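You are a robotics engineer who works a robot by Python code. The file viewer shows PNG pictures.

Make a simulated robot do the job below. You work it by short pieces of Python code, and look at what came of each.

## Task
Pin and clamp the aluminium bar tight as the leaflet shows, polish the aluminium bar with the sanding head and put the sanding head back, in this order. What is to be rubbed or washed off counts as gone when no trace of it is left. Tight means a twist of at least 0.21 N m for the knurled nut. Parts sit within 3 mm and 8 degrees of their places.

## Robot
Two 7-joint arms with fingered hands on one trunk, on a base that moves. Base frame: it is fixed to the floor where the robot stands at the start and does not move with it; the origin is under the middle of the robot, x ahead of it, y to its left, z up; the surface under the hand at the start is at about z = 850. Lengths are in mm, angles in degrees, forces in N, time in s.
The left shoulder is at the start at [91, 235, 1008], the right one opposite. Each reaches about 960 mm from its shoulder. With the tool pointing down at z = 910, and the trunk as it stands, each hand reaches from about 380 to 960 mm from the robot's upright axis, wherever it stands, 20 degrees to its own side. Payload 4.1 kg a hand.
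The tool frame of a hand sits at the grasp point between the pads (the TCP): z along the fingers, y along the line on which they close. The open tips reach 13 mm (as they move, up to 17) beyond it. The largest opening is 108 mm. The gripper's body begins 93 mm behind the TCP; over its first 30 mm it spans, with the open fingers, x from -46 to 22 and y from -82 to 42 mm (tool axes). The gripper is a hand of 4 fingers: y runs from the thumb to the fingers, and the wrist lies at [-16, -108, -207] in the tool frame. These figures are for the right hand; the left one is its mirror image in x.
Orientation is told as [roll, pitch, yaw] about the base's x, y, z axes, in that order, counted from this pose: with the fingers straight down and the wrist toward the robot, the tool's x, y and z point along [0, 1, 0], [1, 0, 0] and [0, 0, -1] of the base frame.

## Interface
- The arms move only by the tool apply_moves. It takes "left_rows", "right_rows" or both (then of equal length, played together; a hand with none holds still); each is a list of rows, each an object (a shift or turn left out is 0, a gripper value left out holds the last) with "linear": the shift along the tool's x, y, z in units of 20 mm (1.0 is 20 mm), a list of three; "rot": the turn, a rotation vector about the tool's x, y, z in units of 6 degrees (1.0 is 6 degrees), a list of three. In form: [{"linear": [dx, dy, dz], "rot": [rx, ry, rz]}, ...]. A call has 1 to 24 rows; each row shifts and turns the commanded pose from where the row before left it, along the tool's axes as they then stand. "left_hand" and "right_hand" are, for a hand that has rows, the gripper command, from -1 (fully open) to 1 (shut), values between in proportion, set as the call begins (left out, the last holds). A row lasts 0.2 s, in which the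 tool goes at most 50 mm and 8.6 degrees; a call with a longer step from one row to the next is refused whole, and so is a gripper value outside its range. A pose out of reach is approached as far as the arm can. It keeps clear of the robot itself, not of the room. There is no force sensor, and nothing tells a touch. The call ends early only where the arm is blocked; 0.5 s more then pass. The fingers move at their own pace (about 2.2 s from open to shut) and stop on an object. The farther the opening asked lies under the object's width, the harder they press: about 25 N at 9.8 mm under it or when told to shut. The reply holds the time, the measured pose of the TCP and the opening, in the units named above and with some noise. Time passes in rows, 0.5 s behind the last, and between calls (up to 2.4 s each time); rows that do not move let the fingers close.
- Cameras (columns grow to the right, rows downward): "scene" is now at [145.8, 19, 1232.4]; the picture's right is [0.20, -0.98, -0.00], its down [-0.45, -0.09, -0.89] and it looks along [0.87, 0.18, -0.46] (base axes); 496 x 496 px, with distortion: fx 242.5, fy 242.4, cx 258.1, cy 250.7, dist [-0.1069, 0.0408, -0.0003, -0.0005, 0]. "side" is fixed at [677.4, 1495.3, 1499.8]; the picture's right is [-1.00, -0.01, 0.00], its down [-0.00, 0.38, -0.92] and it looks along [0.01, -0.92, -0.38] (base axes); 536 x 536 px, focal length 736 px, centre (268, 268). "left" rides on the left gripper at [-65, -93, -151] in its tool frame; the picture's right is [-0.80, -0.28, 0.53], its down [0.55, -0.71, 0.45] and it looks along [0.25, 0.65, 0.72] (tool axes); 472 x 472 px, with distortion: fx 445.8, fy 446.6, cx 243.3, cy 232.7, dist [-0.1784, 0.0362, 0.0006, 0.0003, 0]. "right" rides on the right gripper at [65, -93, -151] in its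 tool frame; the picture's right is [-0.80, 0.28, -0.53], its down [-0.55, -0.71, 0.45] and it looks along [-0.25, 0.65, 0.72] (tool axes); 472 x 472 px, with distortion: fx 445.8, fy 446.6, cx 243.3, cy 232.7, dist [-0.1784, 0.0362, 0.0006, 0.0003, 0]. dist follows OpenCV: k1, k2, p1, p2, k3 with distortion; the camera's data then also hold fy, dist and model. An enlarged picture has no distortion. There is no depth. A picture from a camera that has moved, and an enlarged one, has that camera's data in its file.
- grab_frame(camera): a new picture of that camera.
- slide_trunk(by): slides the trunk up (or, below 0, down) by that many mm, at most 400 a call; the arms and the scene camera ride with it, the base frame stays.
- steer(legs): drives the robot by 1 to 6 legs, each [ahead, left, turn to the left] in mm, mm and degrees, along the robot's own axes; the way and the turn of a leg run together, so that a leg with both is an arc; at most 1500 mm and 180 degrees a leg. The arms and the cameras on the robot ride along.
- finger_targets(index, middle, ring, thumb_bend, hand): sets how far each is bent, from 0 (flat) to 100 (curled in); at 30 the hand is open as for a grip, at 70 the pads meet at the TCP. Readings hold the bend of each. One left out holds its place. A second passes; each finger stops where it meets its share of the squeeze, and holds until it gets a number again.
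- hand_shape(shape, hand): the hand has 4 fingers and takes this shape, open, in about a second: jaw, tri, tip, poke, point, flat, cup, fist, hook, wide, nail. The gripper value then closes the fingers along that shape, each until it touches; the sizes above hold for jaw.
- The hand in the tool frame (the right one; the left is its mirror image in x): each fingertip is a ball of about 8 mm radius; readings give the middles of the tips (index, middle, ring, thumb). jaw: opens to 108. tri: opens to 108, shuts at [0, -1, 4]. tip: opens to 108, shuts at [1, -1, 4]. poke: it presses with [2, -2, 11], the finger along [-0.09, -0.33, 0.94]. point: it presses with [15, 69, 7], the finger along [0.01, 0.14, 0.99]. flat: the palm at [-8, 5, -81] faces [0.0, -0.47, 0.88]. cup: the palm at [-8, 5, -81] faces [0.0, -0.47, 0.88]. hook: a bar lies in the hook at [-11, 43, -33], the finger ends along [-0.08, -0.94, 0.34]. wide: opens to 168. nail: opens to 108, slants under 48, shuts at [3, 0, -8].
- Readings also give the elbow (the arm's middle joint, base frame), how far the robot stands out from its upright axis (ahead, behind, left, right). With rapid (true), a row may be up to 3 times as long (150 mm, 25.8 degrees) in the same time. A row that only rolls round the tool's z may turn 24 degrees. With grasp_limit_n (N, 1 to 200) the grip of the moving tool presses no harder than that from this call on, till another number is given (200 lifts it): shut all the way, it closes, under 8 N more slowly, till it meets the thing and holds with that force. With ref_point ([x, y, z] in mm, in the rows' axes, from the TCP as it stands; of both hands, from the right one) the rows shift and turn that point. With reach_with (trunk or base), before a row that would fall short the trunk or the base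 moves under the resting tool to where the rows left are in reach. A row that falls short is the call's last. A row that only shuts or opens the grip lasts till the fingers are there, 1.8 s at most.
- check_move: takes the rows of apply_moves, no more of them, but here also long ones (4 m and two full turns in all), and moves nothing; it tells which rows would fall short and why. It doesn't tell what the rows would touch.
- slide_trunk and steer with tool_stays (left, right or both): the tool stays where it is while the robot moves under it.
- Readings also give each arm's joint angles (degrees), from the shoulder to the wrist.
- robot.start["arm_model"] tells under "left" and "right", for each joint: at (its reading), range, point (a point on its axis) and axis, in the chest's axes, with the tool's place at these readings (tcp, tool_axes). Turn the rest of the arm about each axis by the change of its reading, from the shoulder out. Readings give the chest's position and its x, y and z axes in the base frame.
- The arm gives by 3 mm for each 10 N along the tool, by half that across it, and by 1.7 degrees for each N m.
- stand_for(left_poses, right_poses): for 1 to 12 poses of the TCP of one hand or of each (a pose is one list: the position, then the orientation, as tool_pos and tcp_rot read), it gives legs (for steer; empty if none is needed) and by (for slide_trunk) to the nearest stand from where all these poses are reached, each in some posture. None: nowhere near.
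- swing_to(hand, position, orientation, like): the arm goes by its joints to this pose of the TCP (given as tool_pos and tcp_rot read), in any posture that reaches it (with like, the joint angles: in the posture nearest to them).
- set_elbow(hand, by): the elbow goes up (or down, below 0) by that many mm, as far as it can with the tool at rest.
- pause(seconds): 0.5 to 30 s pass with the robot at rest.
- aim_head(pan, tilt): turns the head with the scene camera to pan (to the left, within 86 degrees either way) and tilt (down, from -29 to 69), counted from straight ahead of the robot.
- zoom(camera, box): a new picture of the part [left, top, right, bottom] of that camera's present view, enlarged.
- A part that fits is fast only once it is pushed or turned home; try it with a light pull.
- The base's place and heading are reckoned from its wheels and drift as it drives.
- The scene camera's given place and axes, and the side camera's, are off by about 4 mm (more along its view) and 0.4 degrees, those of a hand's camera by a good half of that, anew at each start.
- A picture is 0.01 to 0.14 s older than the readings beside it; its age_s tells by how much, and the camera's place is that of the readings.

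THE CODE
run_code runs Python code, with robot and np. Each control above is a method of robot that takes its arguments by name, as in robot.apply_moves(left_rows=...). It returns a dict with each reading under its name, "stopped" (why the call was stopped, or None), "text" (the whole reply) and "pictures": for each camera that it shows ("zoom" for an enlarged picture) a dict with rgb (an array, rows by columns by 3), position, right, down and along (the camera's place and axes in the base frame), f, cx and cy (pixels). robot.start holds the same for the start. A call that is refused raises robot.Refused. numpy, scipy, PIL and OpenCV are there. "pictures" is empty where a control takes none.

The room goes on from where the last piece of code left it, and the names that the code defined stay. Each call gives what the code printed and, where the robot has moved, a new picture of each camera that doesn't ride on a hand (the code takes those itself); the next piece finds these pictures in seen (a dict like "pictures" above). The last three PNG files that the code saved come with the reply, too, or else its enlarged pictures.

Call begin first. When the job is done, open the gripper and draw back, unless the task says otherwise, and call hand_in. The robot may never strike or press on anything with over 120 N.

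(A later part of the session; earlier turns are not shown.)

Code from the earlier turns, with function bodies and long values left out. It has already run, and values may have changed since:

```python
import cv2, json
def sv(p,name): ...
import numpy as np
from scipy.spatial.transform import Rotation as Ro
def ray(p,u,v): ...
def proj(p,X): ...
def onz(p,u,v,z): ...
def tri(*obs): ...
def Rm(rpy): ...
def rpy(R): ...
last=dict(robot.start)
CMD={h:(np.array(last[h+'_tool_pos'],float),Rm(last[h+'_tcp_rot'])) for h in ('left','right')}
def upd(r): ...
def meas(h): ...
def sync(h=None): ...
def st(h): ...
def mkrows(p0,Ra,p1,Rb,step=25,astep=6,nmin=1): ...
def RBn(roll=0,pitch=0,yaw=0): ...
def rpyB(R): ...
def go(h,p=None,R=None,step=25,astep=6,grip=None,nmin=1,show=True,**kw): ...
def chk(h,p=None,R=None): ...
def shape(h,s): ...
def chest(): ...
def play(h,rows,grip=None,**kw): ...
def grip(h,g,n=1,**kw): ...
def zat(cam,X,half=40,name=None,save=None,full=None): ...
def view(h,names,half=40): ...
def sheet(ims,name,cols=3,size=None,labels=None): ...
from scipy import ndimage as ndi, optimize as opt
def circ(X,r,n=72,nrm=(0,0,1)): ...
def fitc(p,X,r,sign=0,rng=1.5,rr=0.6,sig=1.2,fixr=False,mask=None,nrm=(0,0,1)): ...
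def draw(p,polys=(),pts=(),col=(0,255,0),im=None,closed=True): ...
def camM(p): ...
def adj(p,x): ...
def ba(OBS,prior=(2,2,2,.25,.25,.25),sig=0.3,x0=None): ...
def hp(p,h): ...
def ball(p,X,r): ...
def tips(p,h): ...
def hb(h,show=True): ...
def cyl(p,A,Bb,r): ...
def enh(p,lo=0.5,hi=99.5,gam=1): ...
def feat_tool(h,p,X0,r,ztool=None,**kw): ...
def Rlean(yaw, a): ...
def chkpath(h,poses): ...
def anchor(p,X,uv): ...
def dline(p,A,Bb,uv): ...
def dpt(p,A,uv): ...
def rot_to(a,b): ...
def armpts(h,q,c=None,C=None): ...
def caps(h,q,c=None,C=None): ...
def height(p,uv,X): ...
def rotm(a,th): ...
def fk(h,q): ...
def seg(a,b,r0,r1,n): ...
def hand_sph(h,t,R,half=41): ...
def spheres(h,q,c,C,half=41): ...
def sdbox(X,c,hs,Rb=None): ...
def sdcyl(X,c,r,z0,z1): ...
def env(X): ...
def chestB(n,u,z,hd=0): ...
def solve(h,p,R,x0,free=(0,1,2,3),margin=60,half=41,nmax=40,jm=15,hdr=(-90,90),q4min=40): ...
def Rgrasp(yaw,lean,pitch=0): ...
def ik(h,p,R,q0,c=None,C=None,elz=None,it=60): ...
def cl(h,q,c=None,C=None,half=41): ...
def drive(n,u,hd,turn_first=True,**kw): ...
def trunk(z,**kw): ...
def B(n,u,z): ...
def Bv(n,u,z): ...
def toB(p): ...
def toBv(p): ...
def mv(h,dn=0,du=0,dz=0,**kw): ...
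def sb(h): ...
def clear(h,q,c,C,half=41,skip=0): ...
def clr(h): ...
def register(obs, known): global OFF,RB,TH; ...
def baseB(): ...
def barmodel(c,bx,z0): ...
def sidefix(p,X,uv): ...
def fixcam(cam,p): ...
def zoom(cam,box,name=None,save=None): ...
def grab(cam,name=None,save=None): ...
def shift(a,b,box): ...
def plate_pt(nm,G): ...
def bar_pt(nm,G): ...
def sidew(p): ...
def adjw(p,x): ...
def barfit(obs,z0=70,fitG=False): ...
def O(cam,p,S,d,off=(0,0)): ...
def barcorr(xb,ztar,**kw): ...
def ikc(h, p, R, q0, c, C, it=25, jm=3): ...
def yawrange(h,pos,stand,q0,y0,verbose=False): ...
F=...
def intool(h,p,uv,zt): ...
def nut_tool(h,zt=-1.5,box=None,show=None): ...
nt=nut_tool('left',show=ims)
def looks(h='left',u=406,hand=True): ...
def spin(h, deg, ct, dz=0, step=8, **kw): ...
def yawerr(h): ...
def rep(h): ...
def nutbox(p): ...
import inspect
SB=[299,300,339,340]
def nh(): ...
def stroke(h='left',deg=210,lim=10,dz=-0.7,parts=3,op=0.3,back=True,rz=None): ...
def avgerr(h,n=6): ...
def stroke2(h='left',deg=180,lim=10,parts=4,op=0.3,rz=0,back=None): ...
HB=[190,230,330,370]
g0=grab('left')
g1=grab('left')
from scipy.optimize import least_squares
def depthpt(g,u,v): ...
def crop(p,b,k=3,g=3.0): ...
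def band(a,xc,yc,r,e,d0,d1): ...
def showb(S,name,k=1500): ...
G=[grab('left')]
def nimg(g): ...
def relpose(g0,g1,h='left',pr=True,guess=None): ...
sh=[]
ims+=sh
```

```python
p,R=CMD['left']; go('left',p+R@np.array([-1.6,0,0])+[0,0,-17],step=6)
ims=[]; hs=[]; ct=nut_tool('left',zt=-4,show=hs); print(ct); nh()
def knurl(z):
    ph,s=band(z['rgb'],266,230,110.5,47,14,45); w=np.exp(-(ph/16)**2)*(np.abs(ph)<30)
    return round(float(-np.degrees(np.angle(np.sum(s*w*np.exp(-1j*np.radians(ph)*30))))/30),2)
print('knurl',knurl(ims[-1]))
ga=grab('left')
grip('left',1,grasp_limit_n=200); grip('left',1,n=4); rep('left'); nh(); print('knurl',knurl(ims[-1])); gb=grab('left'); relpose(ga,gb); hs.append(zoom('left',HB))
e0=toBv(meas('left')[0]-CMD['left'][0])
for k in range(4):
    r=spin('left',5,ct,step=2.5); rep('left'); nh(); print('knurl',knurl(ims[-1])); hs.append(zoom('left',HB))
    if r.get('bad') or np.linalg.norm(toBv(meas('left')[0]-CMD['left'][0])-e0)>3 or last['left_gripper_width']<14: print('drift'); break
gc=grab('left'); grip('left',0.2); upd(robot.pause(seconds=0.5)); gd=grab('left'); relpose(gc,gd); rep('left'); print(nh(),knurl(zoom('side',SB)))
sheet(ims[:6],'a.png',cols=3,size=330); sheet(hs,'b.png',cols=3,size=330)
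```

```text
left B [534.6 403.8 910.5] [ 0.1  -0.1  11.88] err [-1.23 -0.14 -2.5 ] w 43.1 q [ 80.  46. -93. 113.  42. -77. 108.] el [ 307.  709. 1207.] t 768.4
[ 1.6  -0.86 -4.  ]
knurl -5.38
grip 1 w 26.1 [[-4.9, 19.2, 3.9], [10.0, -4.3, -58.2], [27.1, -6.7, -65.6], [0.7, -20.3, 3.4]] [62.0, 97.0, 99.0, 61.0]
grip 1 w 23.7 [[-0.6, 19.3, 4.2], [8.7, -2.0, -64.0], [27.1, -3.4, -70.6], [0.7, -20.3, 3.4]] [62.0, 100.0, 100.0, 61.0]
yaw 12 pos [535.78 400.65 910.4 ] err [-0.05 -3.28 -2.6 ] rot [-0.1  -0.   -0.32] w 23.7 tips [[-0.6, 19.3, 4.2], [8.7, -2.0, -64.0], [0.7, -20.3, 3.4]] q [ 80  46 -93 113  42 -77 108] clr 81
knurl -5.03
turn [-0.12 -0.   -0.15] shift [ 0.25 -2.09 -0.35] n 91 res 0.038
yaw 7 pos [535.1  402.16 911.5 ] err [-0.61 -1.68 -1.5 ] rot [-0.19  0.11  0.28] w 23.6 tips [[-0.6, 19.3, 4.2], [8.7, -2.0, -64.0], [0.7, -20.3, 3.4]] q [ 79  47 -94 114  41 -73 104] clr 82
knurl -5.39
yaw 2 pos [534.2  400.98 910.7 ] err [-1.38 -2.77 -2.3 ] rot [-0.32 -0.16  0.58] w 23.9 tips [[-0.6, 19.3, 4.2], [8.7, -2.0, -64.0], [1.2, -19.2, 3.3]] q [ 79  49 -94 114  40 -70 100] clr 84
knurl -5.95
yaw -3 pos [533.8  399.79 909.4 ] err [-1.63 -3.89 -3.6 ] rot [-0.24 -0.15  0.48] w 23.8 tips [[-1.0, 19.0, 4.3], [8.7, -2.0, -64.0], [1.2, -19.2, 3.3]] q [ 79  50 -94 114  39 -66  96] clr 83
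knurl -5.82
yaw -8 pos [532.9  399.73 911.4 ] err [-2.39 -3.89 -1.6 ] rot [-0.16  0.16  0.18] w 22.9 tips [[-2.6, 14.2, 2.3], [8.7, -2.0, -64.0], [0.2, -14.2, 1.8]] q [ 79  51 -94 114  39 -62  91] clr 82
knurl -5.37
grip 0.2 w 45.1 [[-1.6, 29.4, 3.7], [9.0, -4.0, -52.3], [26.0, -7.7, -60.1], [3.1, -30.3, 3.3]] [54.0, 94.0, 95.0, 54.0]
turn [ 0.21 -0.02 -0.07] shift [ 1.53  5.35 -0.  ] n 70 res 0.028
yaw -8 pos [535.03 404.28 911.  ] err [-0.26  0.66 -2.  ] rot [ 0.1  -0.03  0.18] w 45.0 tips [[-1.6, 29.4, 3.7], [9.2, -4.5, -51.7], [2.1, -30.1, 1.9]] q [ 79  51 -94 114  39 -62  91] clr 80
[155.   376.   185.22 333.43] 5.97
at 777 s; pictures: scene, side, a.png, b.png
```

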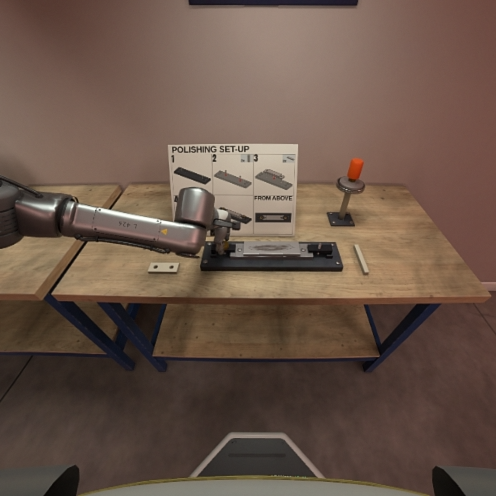

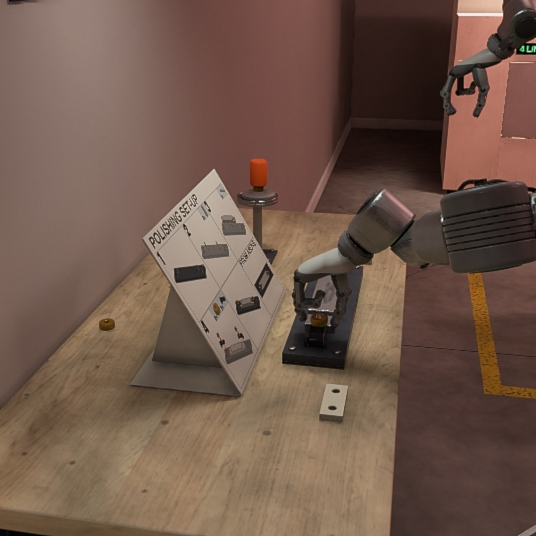

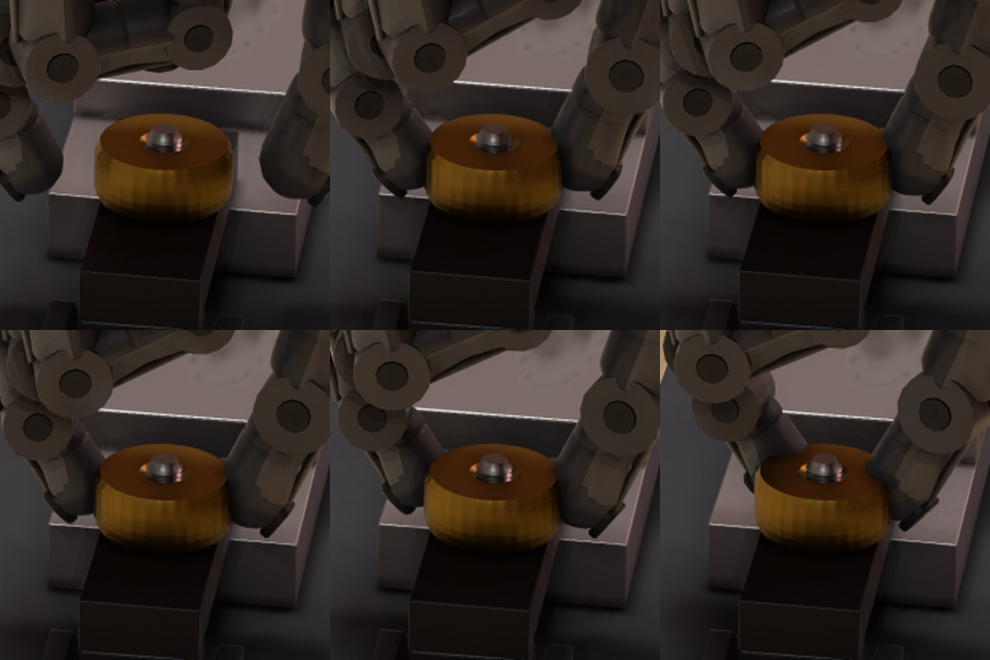

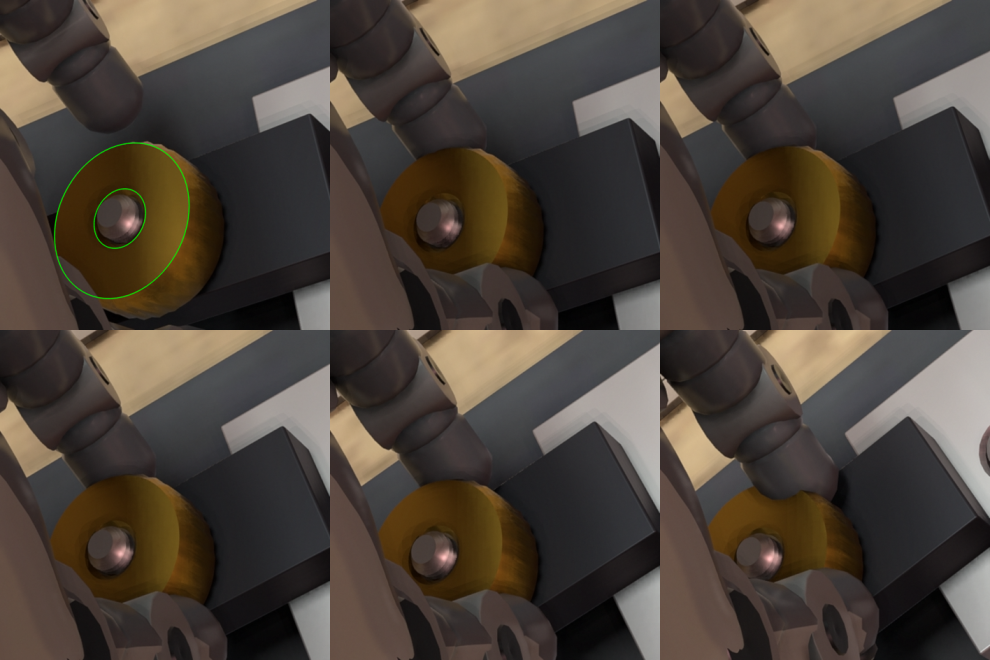

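```python
def pinch_twist(h,tw=(5,5),xt=0.0,yt=-0.7,lim=200,zt=-4,op=0.2,yaw0=8):
    global ims,hs
    ims=[]; hs=[]
    ct=nut_tool(h,zt=zt); spin(h,rpyB(CMD[h][1])[2]-yaw0,ct)
    for i in range(2):
        ct=nut_tool(h,zt=zt); d=np.array([ct[0]-xt,ct[1]-yt,0]); print('ct',ct)
        if np.linalg.norm(d)<0.35: break
        p,R=CMD[h]; go(h,p+R@d,show=False)
    ct=nut_tool(h,zt=zt,show=hs); nh(); k0=knurl(ims[-1]); print('ct',ct,'knurl',k0); ga=grab(h)
    grip(h,1,grasp_limit_n=lim); grip(h,1,n=4); rep(h); nh(); gb=grab(h); relpose(ga,gb,h); hs.append(zoom(h,HB))
    c0=nut_tool(h,zt=zt)
    for d in tw:
        r=spin(h,d,ct,step=2.5); rep(h); nh(); c=nut_tool(h,zt=zt,show=hs); print('   knurl',knurl(ims[-1]),'ct',c)
        if r.get('bad') or np.linalg.norm(c-c0)>2.5: print('drift'); break
    gc=grab(h); grip(h,op); upd(robot.pause(seconds=0.5)); gd=grab(h); print('RELEASE'); x=relpose(gc,gd,h); rep(h); print(nh(),'knurl',k0,'->',knurl(ims[-1]))
    sheet(ims[:6],'a.png',cols=3,size=330); sheet(hs,'b.png',cols=3,size=330); return x
pinch_twist('left')
```

```text
ct [ 0.15 -1.06 -4.  ]
ct [-0.5   1.35 -3.99]
ct [ 0.45 -1.91 -4.  ] knurl 6.0
grip 1 w 27.8 [[-2.0, 18.0, 4.4], [9.5, -3.9, -52.4], [27.0, -6.4, -62.4], [0.8, -21.5, 2.9]] [63.0, 94.0, 96.0, 59.0]
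grip 1 w 25.3 [[-3.1, 18.6, 3.5], [9.4, -3.4, -62.8], [27.2, -3.8, -71.2], [0.8, -21.1, 3.4]] [63.0, 100.0, 100.0, 59.0]
yaw 8 pos [536.47 404.74 910.4 ] err [-0.7   0.97 -2.6 ] rot [-0.3  -0.09 -0.02] w 25.3 tips [[-3.1, 18.6, 3.5], [9.4, -3.4, -62.8], [0.8, -21.1, 3.4]] q [ 78  47 -93 113  40 -74 104] clr 81
turn [-0.    0.    0.12] shift [-0.23 -0.   -0.11] n 84 res 0.023
yaw 3 pos [535.92 403.83 911.  ] err [-1.23  0.23 -2.  ] rot [0.01 0.1  0.28] w 24.3 tips [[-1.5, 18.0, 4.6], [9.4, -3.4, -62.8], [0.8, -21.1, 3.4]] q [ 79  49 -94 114  40 -71 100] clr 82
   knurl 5.62 ct [ 1.32 -1.29 -4.  ]
yaw -2 pos [536.11 401.63 910.1 ] err [-1.  -1.8 -2.9] rot [0.12 0.08 0.18] w 24.1 tips [[-1.2, 17.4, 4.5], [9.4, -3.4, -62.8], [0.8, -21.1, 3.4]] q [ 80  50 -95 114  40 -66  97] clr 81
   knurl 5.61 ct [ 2.51 -0.97 -3.99]
grip 0.2 w 44.7 [[-0.5, 29.2, 3.9], [9.6, -4.6, -51.0], [26.6, -8.4, -60.5], [1.8, -29.9, 3.0]] [54.0, 93.0, 95.0, 53.0]
RELEASE
turn [-0.02  0.01 -0.08] shift [0.69 2.5  0.39] n 69 res 0.04
yaw -2 pos [537.24 404.37 909.6 ] err [ 0.14  0.94 -3.4 ] rot [0.22 0.06 0.18] w 44.7 tips [[-0.5, 29.2, 3.9], [9.6, -4.6, -51.0], [1.8, -29.9, 3.0]] q [ 80  50 -95 114  40 -66  97] clr 80
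[155.   376.   185.32 333.6 ] knurl 6.0 -> 5.92
at 786 s; pictures: scene, side, a.png, b.png
```

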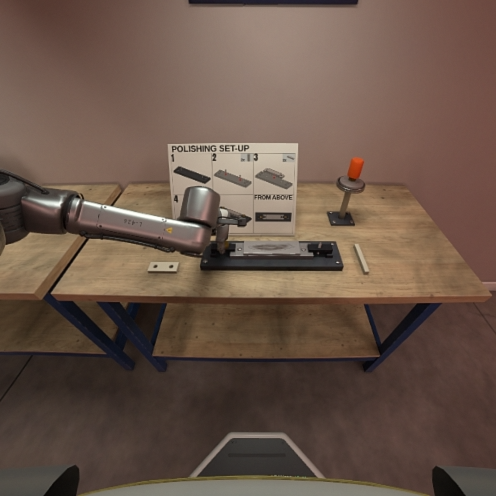

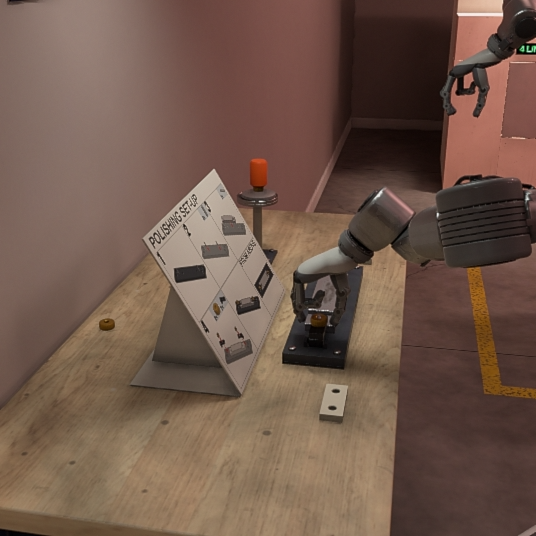

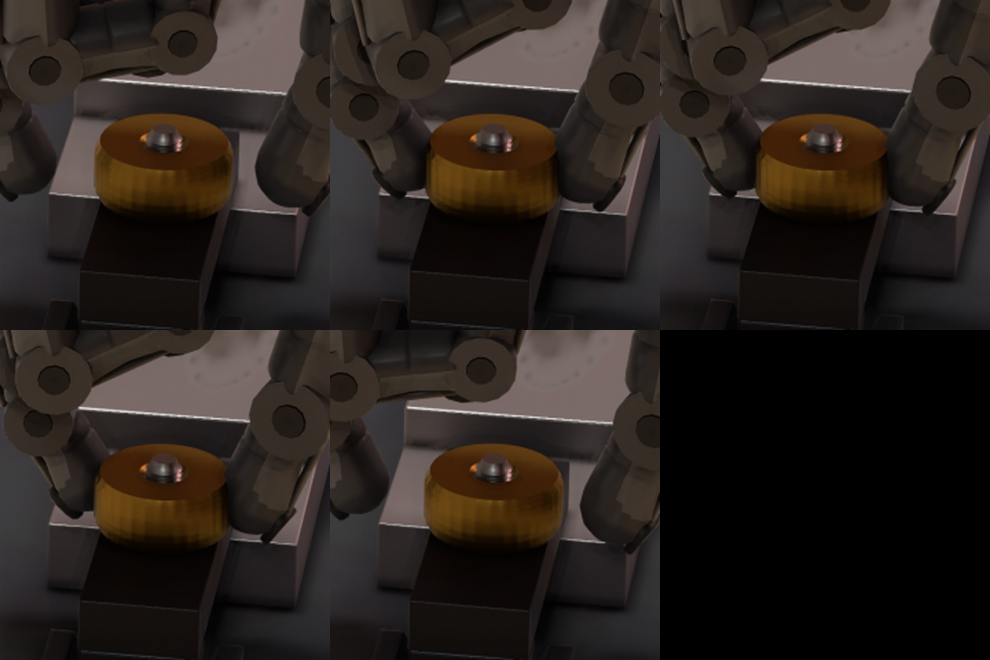

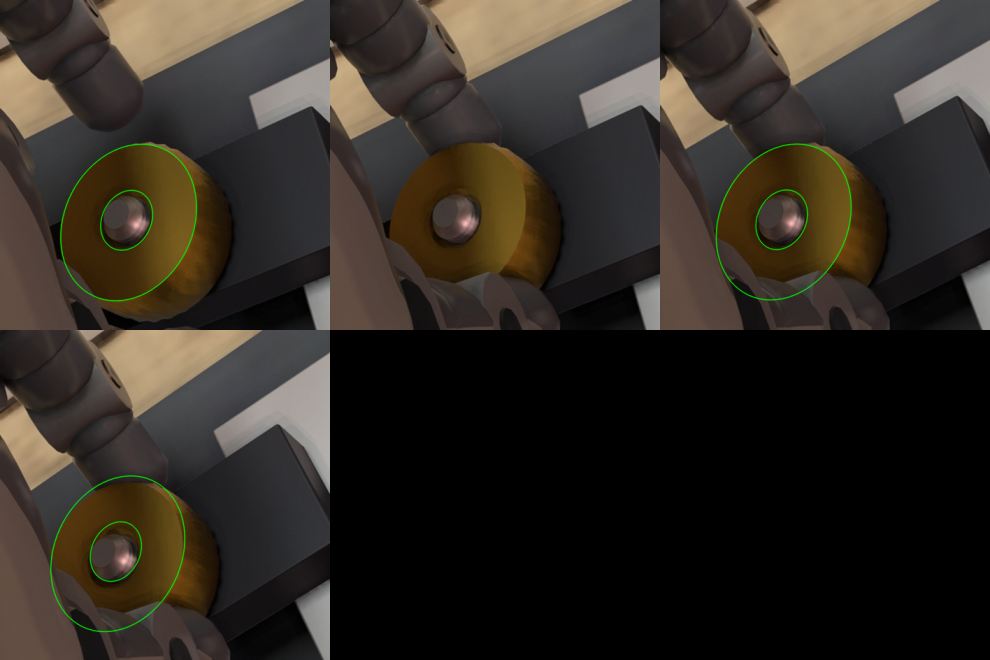

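```python
def studxy(h,zt=-5.5,z=None):
    z=z or zoom(h,HB if h=='left' else [150,230,290,370]); a=np.asarray(z['rgb']).astype(float)
    m=((a[...,0]-a[...,2])/(a.sum(2)+30)>0.25); m=ndi.binary_opening(m,iterations=2)
    lab,n=ndi.label(m); k=np.argmax(ndi.sum(m,lab,range(1,n+1)))+1; mm=ndi.binary_closing(lab==k,iterations=3)
    hole=ndi.binary_opening(ndi.binary_fill_holes(mm)&~mm,iterations=8); lab,n=ndi.label(hole)
    if n==0: return None
    k=np.argmax(ndi.sum(hole,lab,range(1,n+1)))+1; v,u=ndi.center_of_mass(lab==k)
    t,R=hp(z,h); o,w=ray(z,u,v); o=R.T@(o-t); w=R.T@w; return o+w*(zt-o[2])/w[2]
def pinch2(h,steps,xt=-0.3,lim=200,zt=-4,op=0.2,yaw0=10):
    global ims,hs
    ims=[]; hs=[]
    ct=nut_tool(h,zt=zt); spin(h,rpyB(CMD[h][1])[2]-yaw0,ct)
    s=studxy(h); print('stud',s,'fit',nut_tool(h,zt=zt))
    p,R=CMD[h]; go(h,p+R@np.array([s[0]-xt,s[1]+1,0]),show=False)
    hs.append(zoom(h,HB)); ct=studxy(h,z=hs[-1]); nh(); k0=knurl(ims[-1]); print('ct',ct,'knurl',k0); ga=grab(h)
    grip(h,1,grasp_limit_n=lim); grip(h,1,n=4); rep(h); nh(); gb=grab(h); relpose(ga,gb,h); hs.append(zoom(h,HB)); print(studxy(h,z=hs[-1]))
    for d,sx in steps:
        r=spin(h,d,[ct[0],ct[1]+np.degrees(sx/d)],step=2); rep(h); nh(); hs.append(zoom(h,HB)); c=studxy(h,z=hs[-1]); print('   knurl',knurl(ims[-1]),'ct',c)
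        if r.get('bad') or c is None or abs(c[0]-ct[0])>3: print('drift'); break
    gc=grab(h); grip(h,op); upd(robot.pause(seconds=0.5)); gd=grab(h); print('RELEASE'); x=relpose(gc,gd,h); rep(h); print(nh(),'knurl',k0,'->',knurl(ims[-1]),studxy(h))
    sheet(ims[:9],'a.png',cols=3,size=330); sheet(hs[:9],'b.png',cols=3,size=330); return x
# sign check: pivot moved toward the index (+y) gives a shift to +x for a clockwise turn
Q=Ro.from_euler('z',-4,degrees=True).as_matrix(); R=CMD['left'][1]; c=R@np.array([0,15,0]); print(R.T@(c+Q@(-c)))
pinch2('left',[(4,1.0),(4,1.0),(4,1.0),(4,0.5)])
```

```text
[1.05 0.04 0.  ]
stud [-0.45 -4.32 -5.5 ] fit [ 0.35 -3.18 -4.  ]
ct [ 0.01 -0.48 -5.5 ] knurl 5.95
grip 1 w 25.6 [[-0.3, 20.5, 3.6], [8.8, -3.5, -57.2], [26.9, -6.4, -65.2], [0.5, -19.4, 3.5]] [60.0, 96.0, 98.0, 61.0]
grip 1 w 24.8 [[-0.3, 20.5, 3.6], [8.2, -2.0, -63.6], [27.1, -3.9, -70.4], [0.5, -19.4, 3.5]] [60.0, 100.0, 100.0, 61.0]
yaw 10 pos [534.06 404.   910.6 ] err [ 0.08  0.71 -2.4 ] rot [-0.   -0.1  -0.02] w 24.8 tips [[-0.3, 20.5, 3.6], [8.2, -2.0, -63.6], [0.5, -19.4, 3.5]] q [ 80  47 -93 114  42 -76 107] clr 83
turn [ 0.    0.05 -0.07] shift [-0.27 -0.22  0.08] n 84 res 0.018
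[ 0.15 -0.22 -5.5 ]
yaw 6 pos [533.67 403.93 910.7 ] err [-0.18 -0.31 -2.3 ] rot [ 0.1  -0.01  0.28] w 24.8 tips [[-0.4, 20.9, 3.4], [8.2, -2.0, -63.6], [0.5, -18.6, 2.8]] q [ 80  48 -94 114  41 -73 103] clr 83
   knurl 5.71 ct [ 0.33 -0.05 -5.5 ]
yaw 2 pos [532.06 403.24 912.  ] err [-1.71 -1.97 -1.  ] rot [-0.31 -0.06  0.38] w 24.9 tips [[-0.4, 20.9, 3.4], [8.2, -2.0, -63.6], [-0.2, -17.5, 1.8]] q [ 79  49 -94 115  40 -70 100] clr 85
   knurl 5.45 ct [ 0.43  0.19 -5.5 ]
yaw -2 pos [532.81 404.18 911.8 ] err [-0.96 -1.99 -1.2 ] rot [-0.31 -0.04  0.28] w 24.9 tips [[-0.4, 20.9, 3.4], [8.2, -2.0, -63.6], [1.0, -18.7, 1.6]] q [ 79  50 -94 115  39 -66  96] clr 85
   knurl 3.38 ct [-0.14  0.08 -5.5 ]
yaw -6 pos [533.01 404.73 910.9 ] err [-0.79 -1.91 -2.1 ] rot [ 0.1  -0.03  0.28] w 24.9 tips [[-0.4, 20.9, 3.4], [8.2, -2.0, -63.6], [1.0, -18.7, 1.6]] q [ 80  51 -95 115  40 -63  94] clr 82
   knurl 3.62 ct [-1.67  0.07 -5.5 ]
grip 0.2 w 45.6 [[0.6, 30.3, 3.3], [10.4, -3.7, -52.1], [27.1, -8.0, -61.9], [3.5, -30.2, 2.6]] [53.0, 94.0, 96.0, 53.0]
RELEASE
turn [ 0.01  0.06 -0.2 ] shift [0.03 0.82 0.27] n 65 res 0.028
yaw -6 pos [532.65 407.31 910.8 ] err [-1.15  0.66 -2.2 ] rot [0.12 0.07 0.08] w 44.8 tips [[0.6, 30.3, 3.3], [10.2, -4.6, -51.2], [2.4, -29.5, 2.8]] q [ 80  51 -95 115  40 -63  93] clr 82
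[155.   376.   185.25 333.7 ] knurl 5.95 -> 3.83 [-2.56 -0.05 -5.5 ]
at 797 s; pictures: scene, side, a.png, b.png
```

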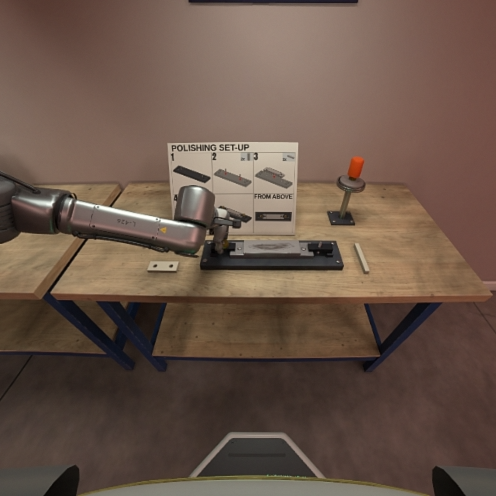

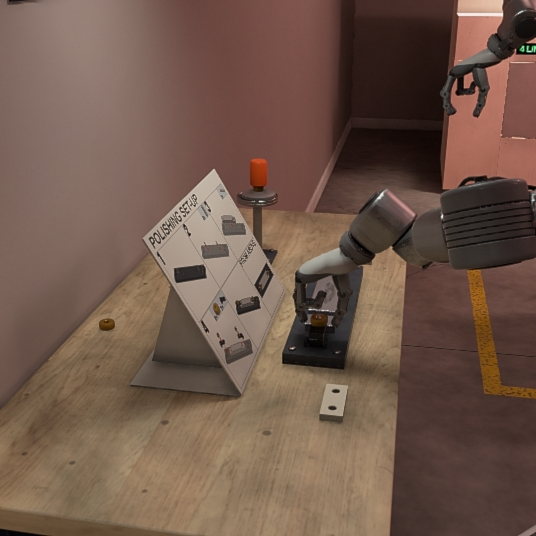

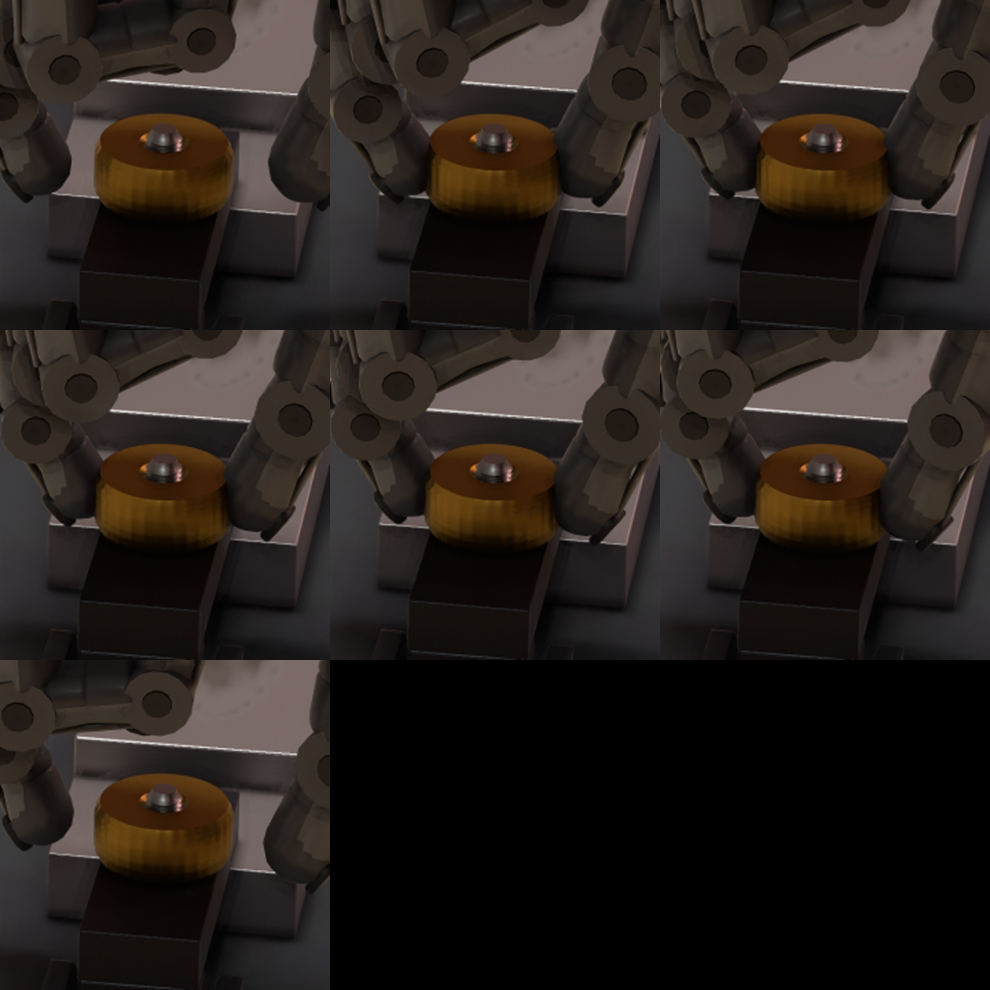

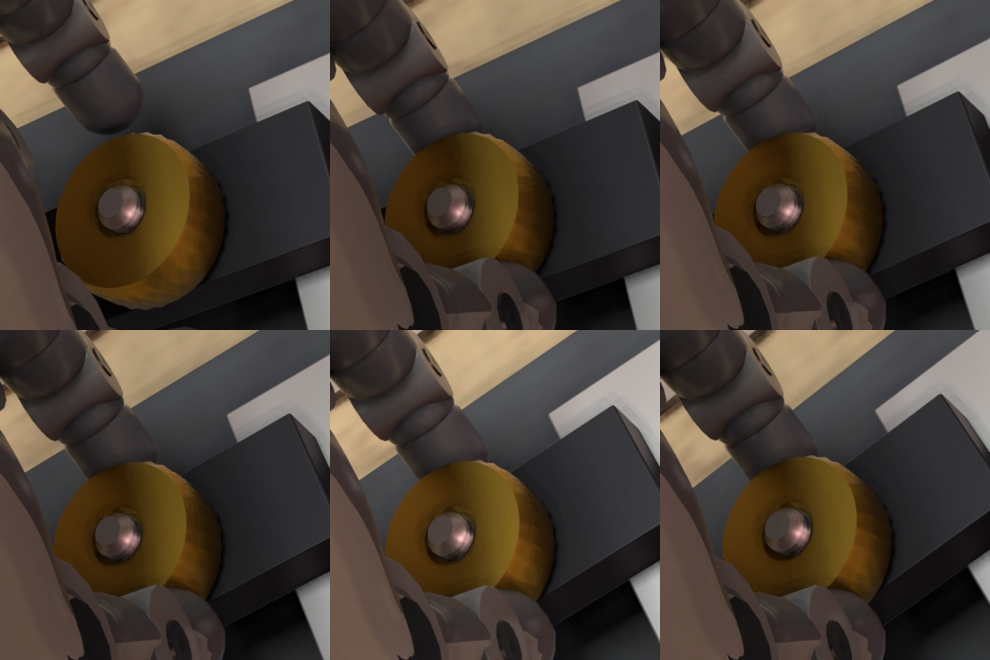

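```python
h='left'; ims=[]
ct=studxy(h); spin(h,rpyB(CMD[h][1])[2]-0,ct,dz=1.0); s=studxy(h,zt=-4.5); print(s)
p,R=CMD[h]; go(h,p+R@np.array([s[0]+0.0,s[1]+0.5,0]),show=False); print(studxy(h,zt=-4.5))
grip(h,1,grasp_limit_n=200); grip(h,1,n=4); rep(h); nh(); gb=grab(h); tot=0
for k in range(6):
    mv(h,dz=-2,show=False); tot+=2; gc=grab(h); x=relpose(gb,gc,h); nh(); print('  cmd',tot,'moved %.2f give %.2f'%(-x[5],tot+x[5]),last[h+'_fingertips'][0],last[h+'_fingertips'][3],knurl(ims[-1]))
    if -x[5]>3.5 or np.hypot(x[3],x[4])>2.5: break
mv(h,dz=tot+x[5],show=False); gc=grab(h); relpose(gb,gc,h)
grip(h,0.2); rep(h); gd=grab(h); relpose(gc,gd,h); print(nh(),knurl(ims[-1]))
sheet(ims[:9],'a.png',cols=3,size=330)
```

```text
[-3.24 -0.71 -4.5 ]
[ 0.17 -0.12 -4.5 ]
grip 1 w 23.8 [[0.1, 21.0, 3.7], [9.3, -4.6, -56.5], [26.4, -6.7, -64.9], [1.1, -18.3, 2.5]] [60.0, 96.0, 98.0, 62.0]
grip 1 w 24.0 [[-1.4, 21.6, 3.7], [9.4, -2.2, -64.7], [27.5, -5.0, -70.7], [1.1, -18.3, 2.5]] [60.0, 100.0, 100.0, 62.0]
yaw 0 pos [531.56 403.76 911.3 ] err [-1.76  0.34 -2.7 ] rot [-0.03 -0.2   0.28] w 24.0 tips [[-1.4, 21.6, 3.7], [9.4, -2.2, -64.7], [1.1, -18.3, 2.5]] q [ 80  50 -94 115  40 -68  99] clr 85
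turn [-0.02 -0.11  0.1 ] shift [ 0.05 -0.15 -0.41] n 68 res 0.015
  cmd 2 moved 0.41 give 1.59 [-1.4, 21.6, 3.7] [1.1, -18.3, 2.5] 3.57
turn [-0.04 -0.15  0.09] shift [ 0.13 -0.24 -0.72] n 67 res 0.02
  cmd 4 moved 0.72 give 3.28 [-2.2, 19.4, 3.6] [1.1, -18.3, 2.5] 3.59
turn [-0.09 -0.2  -0.15] shift [ 0.27 -1.16 -1.34] n 65 res 0.028
  cmd 6 moved 1.34 give 4.66 [0.2, 19.7, 4.1] [1.1, -18.3, 2.5] 3.7
turn [-0.15 -0.27 -0.21] shift [ 0.22 -1.23 -1.76] n 65 res 0.033
  cmd 8 moved 1.76 give 6.24 [0.2, 19.7, 4.1] [1.1, -18.3, 2.5] 3.77
turn [-0.22 -0.22 -0.33] shift [ 0.42 -3.52 -5.38] n 62 res 0.043
  cmd 10 moved 5.38 give 4.62 [-1.5, 16.4, 3.2] [-0.3, -15.3, 2.0] 3.5
turn [-0.27 -0.14 -0.37] shift [ 0.01 -4.54 -4.87] n 63 res 0.041
grip 0.2 w 44.1 [[0.2, 29.3, 4.6], [9.1, -4.0, -50.5], [26.5, -6.7, -60.0], [2.6, -29.8, 2.9]] [54.0, 93.0, 95.0, 53.0]
yaw 0 pos [533.36 404.49 907.8 ] err [ 0.04  1.07 -0.82] rot [-0.02 -0.1   0.08] w 44.1 tips [[0.2, 29.3, 4.6], [9.1, -4.0, -50.5], [2.6, -29.8, 2.9]] q [ 79  50 -94 114  40 -68  98] clr 82
turn [0.3  0.11 0.19] shift [-0.18  4.25 -0.39] n 65 res 0.045
[155.   376.   185.35 333.5 ] 3.43
at 807 s; pictures: scene, side, a.png
```

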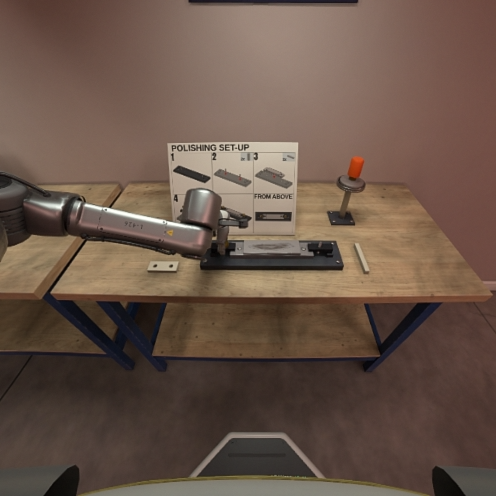

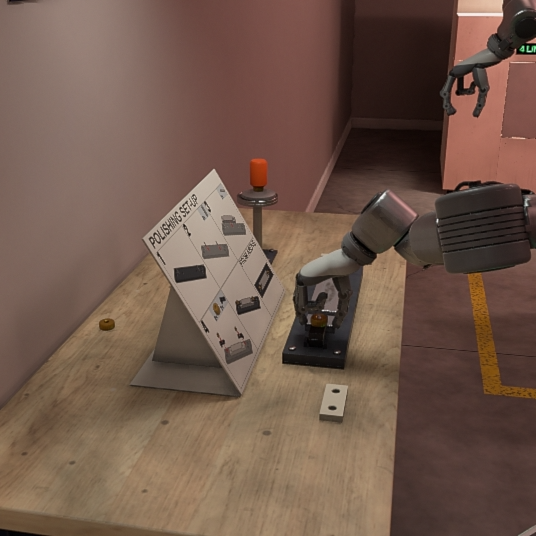

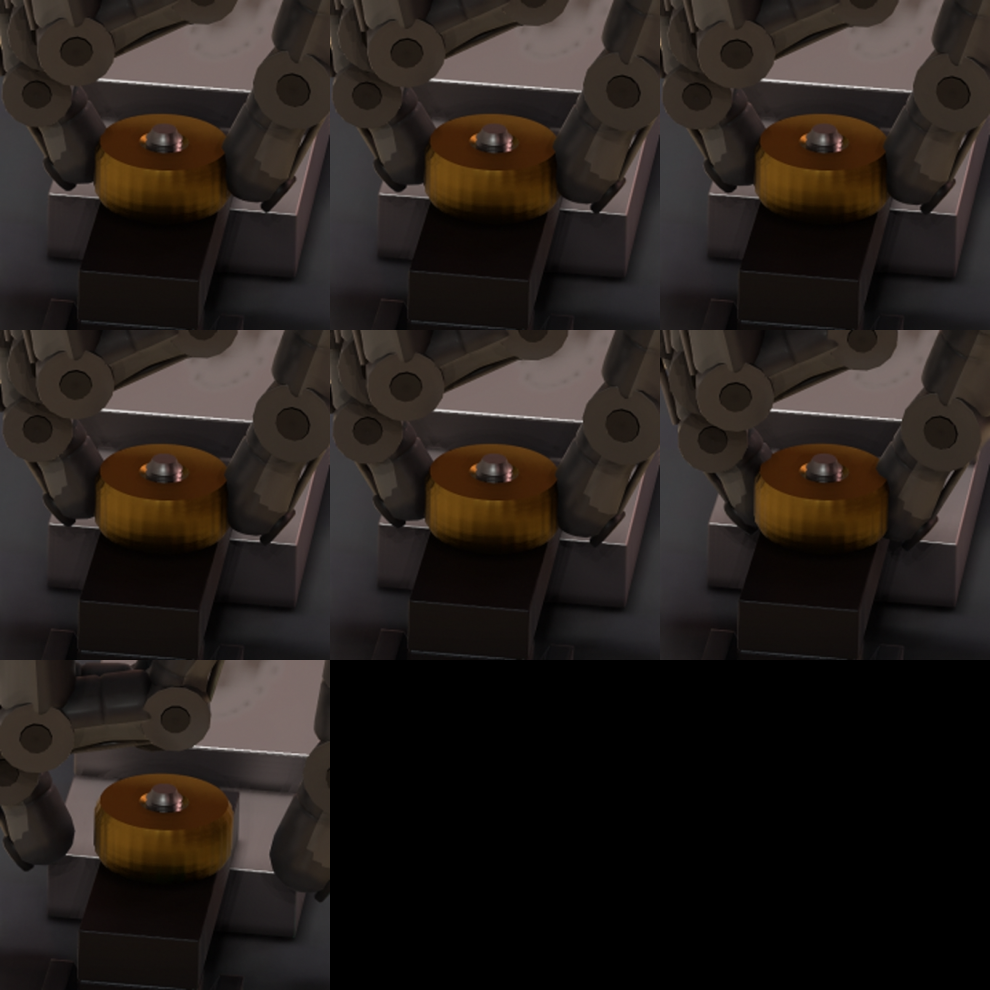

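```python
def pinch3(h,yaw0=16,n=8,d=4,xt=-0.3,zt=-4,op=0.2,ff=0.5,kp=0.7,kn=True):
    global ims,hs
    ims=[]; hs=[]; box=HB if h=='left' else [150,230,290,370]
    ct=studxy(h,zt-1.5); spin(h,rpyB(CMD[h][1])[2]-yaw0,ct)
    for i in range(2):
        s=studxy(h,zt-1.5); dd=np.array([s[0]-xt,s[1]+0.7,0])
        if np.linalg.norm(dd)<0.6: break
        p,R=CMD[h]; go(h,p+R@dd*(1 if i==0 else 0.6),show=False)
    hs.append(zoom(h,box)); ct=studxy(h,zt-1.5,z=hs[-1]); nh(); k0=knurl(ims[-1]); print('ct',ct,'knurl',k0); rep(h)
    grip(h,1,grasp_limit_n=200); grip(h,1,n=4); c=studxy(h,zt-1.5); y0=yawerr(h)[2]; tot=0
    for i in range(n):
        sx=np.clip((ff if i<2 else 0)+kp*(c[0]-xt),-1.2,1.2); tot+=sx
        r=spin(h,d,[ct[0],ct[1]+np.degrees(sx/d)],step=2); nh(); hs.append(zoom(h,box)); c=studxy(h,zt-1.5,z=hs[-1])
        print('yaw %.0f sx %.1f (sum %.1f) wind %.2f'%(rpyB(CMD[h][1])[2],sx,tot,yawerr(h)[2]-y0),'knurl',knurl(ims[-1]),'ct',c,'w',last[h+'_gripper_width'],'z %.1f'%meas(h)[0][2])
        if r.get('bad') or c is None or abs(c[0]-xt)>2.8: print('drift'); break
    gc=grab(h); grip(h,op); upd(robot.pause(seconds=0.5)); gd=grab(h); print('RELEASE'); x=relpose(gc,gd,h); rep(h); print(nh(),'knurl',k0,'->',knurl(ims[-1]),studxy(h,zt-1.5))
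    sheet(ims[-9:],'a.png',cols=3,size=300); return x
mv('left',dz=3.0)
pinch3('left')
```

```text
left B [533.68 403.83 910.1 ] [ 0.   -0.2   0.08] err [ 0.36  0.42 -1.52] w 44.0 q [ 80.  50. -94. 115.  40. -68.  98.] el [ 298.  727. 1208.] t 807.6
ct [ 0.21 -0.68 -5.5 ] knurl 3.51
yaw 16 pos [534.5 405.5 910.5] err [-0.81  1.42 -1.12] rot [-0.11  0.09  0.08] w 44.0 tips [[0.2, 29.3, 4.6], [9.1, -4.0, -50.5], [2.6, -29.8, 2.9]] q [ 80  46 -93 113  44 -80 111] clr 82
grip 1 w 27.4 [[-2.3, 19.6, 4.3], [9.5, -3.9, -53.7], [26.8, -7.0, -62.3], [1.1, -20.6, 2.3]] [61.0, 95.0, 96.0, 60.0]
grip 1 w 22.9 [[-2.3, 19.6, 4.3], [7.9, -2.8, -62.7], [27.0, -5.5, -71.4], [1.1, -20.6, 2.3]] [62.0, 100.0, 100.0, 61.0]
yaw 12 sx 1.2 (sum 1.2) wind 0.30 knurl 3.33 ct [ 1.61 -0.54 -5.5 ] w 22.5 z 907.8
yaw 8 sx 1.2 (sum 2.4) wind 0.30 knurl 3.3 ct [ 0.59 -0.6  -5.5 ] w 22.5 z 908.9
yaw 4 sx 0.6 (sum 3.0) wind 0.40 knurl 3.02 ct [ 0.37 -0.54 -5.5 ] w 21.9 z 908.8
yaw -0 sx 0.5 (sum 3.5) wind 0.10 knurl 3.11 ct [-1.56 -0.64 -5.5 ] w 22.1 z 908.7
yaw -4 sx -0.9 (sum 2.6) wind 0.40 knurl 3.11 ct [-1.56 -0.55 -5.5 ] w 21.8 z 908.4
yaw -8 sx -0.9 (sum 1.7) wind 0.40 knurl 2.85 ct [-1.67 -0.57 -5.5 ] w 22.0 z 908.5
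yaw -12 sx -1.0 (sum 0.8) wind 0.20 knurl -0.55 ct None w 21.1 z 910.6
drift
grip 0.2 w 43.3 [[0.1, 29.6, 3.7], [8.7, -3.4, -50.6], [27.3, -7.7, -59.6], [3.3, -30.2, 3.4]] [53.0, 93.0, 95.0, 54.0]
RELEASE
turn [0.22 0.27 0.26] shift [ 1.42  8.18 -1.15] n 74 res 0.07
yaw -12 pos [533.76 403.95 909.7 ] err [-0.59 -0.53 -1.92] rot [ 0.07 -0.35  0.08] w 43.3 tips [[0.1, 29.6, 3.7], [8.7, -3.4, -50.6], [1.6, -30.5, 2.8]] q [ 80  52 -95 114  40 -58  88] clr 79
[155.   377.   185.28 333.57] knurl 3.51 -> 1.98 [-0.63 -0.31 -5.5 ]
at 820 s; pictures: scene, side, a.png
```

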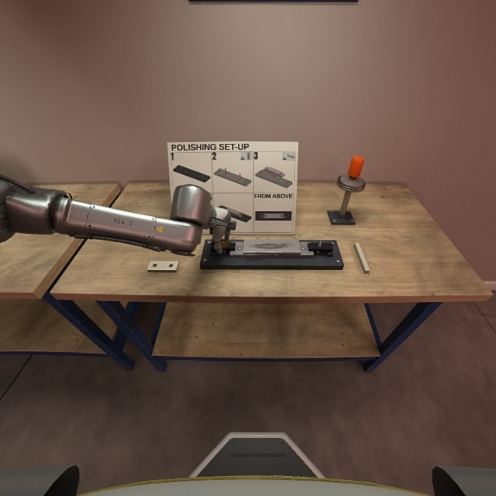

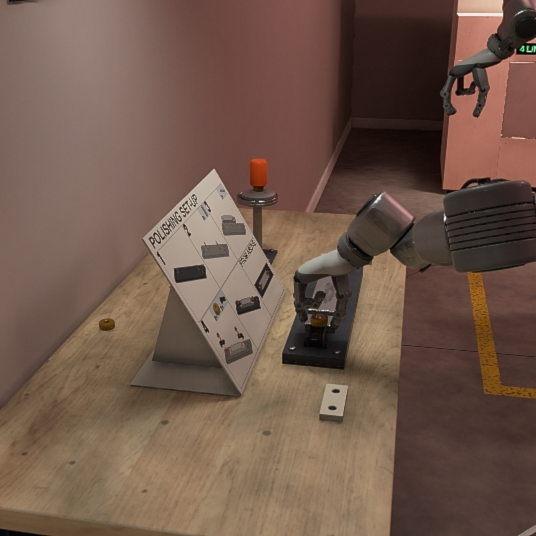

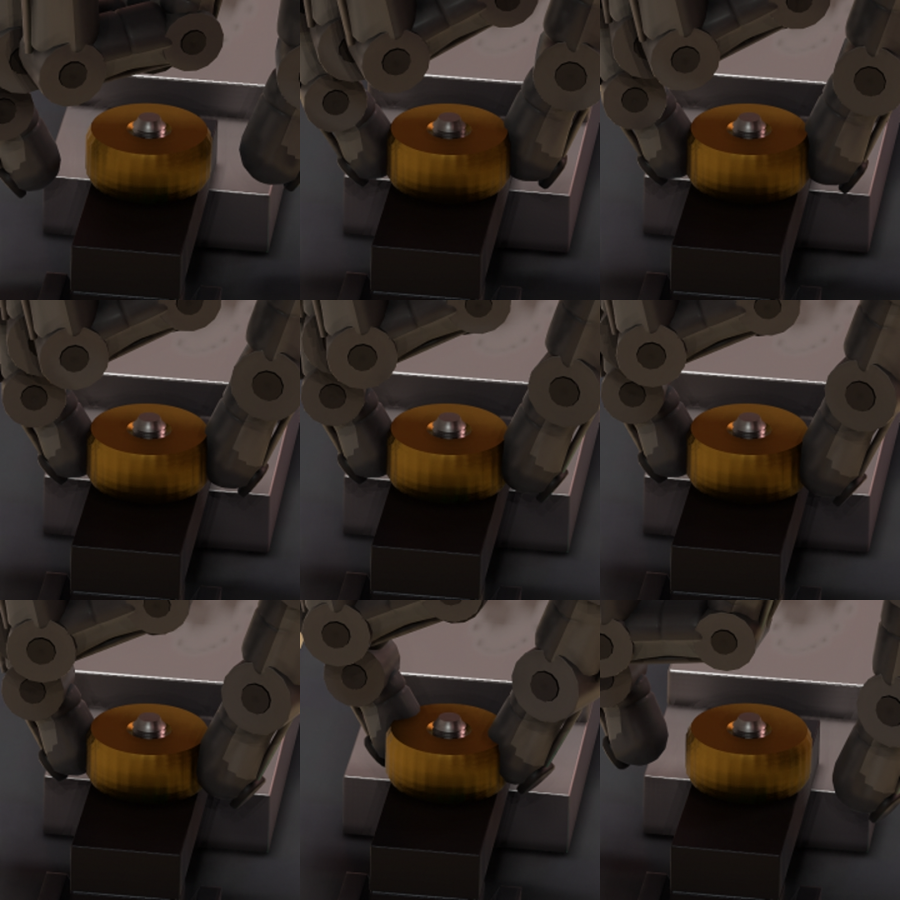

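```python
mv('left',dz=60,step=15); shape('left','tri'); grip('left',0.1)
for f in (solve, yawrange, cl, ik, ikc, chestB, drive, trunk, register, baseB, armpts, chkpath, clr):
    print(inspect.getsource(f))
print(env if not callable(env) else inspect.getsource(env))
print(F.keys())
```

```text
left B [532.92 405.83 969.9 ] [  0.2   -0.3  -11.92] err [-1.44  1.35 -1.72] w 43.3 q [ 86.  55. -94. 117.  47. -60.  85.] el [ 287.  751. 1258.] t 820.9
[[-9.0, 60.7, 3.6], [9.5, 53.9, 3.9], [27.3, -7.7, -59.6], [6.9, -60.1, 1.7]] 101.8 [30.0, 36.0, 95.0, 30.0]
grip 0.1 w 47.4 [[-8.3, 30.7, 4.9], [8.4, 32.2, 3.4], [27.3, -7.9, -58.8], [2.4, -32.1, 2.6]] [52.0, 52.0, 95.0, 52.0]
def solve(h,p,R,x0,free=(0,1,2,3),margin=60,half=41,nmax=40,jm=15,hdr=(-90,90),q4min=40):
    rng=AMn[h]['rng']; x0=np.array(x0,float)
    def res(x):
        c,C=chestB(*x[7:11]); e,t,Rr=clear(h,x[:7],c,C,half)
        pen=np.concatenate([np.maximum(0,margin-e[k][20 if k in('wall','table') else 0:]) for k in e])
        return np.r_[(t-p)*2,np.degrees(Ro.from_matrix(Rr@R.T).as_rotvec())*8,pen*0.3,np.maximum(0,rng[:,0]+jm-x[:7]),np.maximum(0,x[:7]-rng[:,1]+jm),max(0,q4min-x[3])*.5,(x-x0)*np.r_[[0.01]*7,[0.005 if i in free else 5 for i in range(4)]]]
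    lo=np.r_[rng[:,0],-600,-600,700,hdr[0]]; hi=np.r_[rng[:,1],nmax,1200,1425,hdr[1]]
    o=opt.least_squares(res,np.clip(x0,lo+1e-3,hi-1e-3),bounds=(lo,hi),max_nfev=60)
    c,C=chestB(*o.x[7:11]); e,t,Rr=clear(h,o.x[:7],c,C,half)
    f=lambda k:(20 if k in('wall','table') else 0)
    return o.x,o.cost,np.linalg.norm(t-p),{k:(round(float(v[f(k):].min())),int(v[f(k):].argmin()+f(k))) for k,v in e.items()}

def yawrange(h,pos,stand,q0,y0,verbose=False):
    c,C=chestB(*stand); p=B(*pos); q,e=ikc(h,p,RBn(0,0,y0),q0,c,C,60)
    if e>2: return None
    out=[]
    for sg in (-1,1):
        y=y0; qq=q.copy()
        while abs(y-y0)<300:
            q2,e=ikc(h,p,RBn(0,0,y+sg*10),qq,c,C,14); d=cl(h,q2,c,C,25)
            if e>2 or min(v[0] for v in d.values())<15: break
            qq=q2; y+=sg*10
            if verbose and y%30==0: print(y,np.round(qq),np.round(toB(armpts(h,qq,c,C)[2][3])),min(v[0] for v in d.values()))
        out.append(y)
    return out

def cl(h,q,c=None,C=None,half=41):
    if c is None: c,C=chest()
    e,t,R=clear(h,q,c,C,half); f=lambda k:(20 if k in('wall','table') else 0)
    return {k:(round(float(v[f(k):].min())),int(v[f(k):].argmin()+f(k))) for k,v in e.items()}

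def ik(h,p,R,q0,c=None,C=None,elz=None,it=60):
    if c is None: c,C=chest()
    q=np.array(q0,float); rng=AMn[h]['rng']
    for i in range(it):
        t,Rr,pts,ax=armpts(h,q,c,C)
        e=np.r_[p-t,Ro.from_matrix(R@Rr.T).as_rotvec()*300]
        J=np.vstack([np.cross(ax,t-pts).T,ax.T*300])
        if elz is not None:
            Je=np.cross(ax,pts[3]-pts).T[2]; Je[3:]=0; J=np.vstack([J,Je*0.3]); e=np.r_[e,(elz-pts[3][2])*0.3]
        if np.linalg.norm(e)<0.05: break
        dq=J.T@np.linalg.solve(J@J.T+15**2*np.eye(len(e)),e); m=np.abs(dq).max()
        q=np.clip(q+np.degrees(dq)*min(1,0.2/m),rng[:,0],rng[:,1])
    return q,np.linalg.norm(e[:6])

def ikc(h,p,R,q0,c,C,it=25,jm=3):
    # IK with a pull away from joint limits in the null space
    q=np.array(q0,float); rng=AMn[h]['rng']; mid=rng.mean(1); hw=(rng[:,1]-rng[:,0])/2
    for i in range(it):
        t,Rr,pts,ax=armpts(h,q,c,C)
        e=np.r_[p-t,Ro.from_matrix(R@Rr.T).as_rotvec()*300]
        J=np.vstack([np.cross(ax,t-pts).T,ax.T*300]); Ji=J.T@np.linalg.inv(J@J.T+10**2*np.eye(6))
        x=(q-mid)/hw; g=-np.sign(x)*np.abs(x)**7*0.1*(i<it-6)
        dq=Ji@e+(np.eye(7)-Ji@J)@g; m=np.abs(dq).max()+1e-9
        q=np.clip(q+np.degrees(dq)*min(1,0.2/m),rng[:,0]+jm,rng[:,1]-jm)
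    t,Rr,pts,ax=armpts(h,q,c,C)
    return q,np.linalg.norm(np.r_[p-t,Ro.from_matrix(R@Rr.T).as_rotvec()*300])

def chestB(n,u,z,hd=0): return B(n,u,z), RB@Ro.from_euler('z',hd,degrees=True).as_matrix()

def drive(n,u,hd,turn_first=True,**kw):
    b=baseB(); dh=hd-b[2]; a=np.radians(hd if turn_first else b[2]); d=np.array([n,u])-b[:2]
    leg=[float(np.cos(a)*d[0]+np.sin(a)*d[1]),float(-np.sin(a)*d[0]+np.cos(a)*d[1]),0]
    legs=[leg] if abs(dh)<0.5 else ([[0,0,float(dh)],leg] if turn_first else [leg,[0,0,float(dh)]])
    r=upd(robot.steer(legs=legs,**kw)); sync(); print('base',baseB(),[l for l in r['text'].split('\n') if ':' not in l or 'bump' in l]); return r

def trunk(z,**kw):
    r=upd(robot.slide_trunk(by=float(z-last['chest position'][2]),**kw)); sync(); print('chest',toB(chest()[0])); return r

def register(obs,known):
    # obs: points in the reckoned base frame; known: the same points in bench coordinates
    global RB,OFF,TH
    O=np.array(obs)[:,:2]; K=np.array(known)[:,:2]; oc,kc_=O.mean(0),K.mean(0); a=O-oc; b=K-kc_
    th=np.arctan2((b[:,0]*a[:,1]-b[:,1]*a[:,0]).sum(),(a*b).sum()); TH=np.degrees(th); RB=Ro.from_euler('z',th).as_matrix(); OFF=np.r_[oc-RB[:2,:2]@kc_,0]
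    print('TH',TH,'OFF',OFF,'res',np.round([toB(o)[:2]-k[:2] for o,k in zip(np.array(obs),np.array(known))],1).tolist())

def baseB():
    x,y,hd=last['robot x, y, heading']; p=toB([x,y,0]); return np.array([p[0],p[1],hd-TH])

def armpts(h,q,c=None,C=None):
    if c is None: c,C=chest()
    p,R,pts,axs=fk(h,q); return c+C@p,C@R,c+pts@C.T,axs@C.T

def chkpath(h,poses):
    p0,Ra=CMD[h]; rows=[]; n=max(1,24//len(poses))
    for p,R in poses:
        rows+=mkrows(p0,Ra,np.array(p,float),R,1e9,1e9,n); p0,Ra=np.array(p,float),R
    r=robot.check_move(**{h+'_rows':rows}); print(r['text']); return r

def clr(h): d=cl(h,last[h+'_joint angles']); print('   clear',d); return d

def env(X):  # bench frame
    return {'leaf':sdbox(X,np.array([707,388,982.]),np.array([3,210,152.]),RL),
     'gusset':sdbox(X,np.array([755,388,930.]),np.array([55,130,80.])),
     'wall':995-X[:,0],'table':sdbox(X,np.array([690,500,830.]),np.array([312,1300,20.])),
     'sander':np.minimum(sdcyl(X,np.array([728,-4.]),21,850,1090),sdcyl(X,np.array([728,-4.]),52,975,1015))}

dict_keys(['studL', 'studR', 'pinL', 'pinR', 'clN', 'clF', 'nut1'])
at 824 s; pictures: scene, side
```

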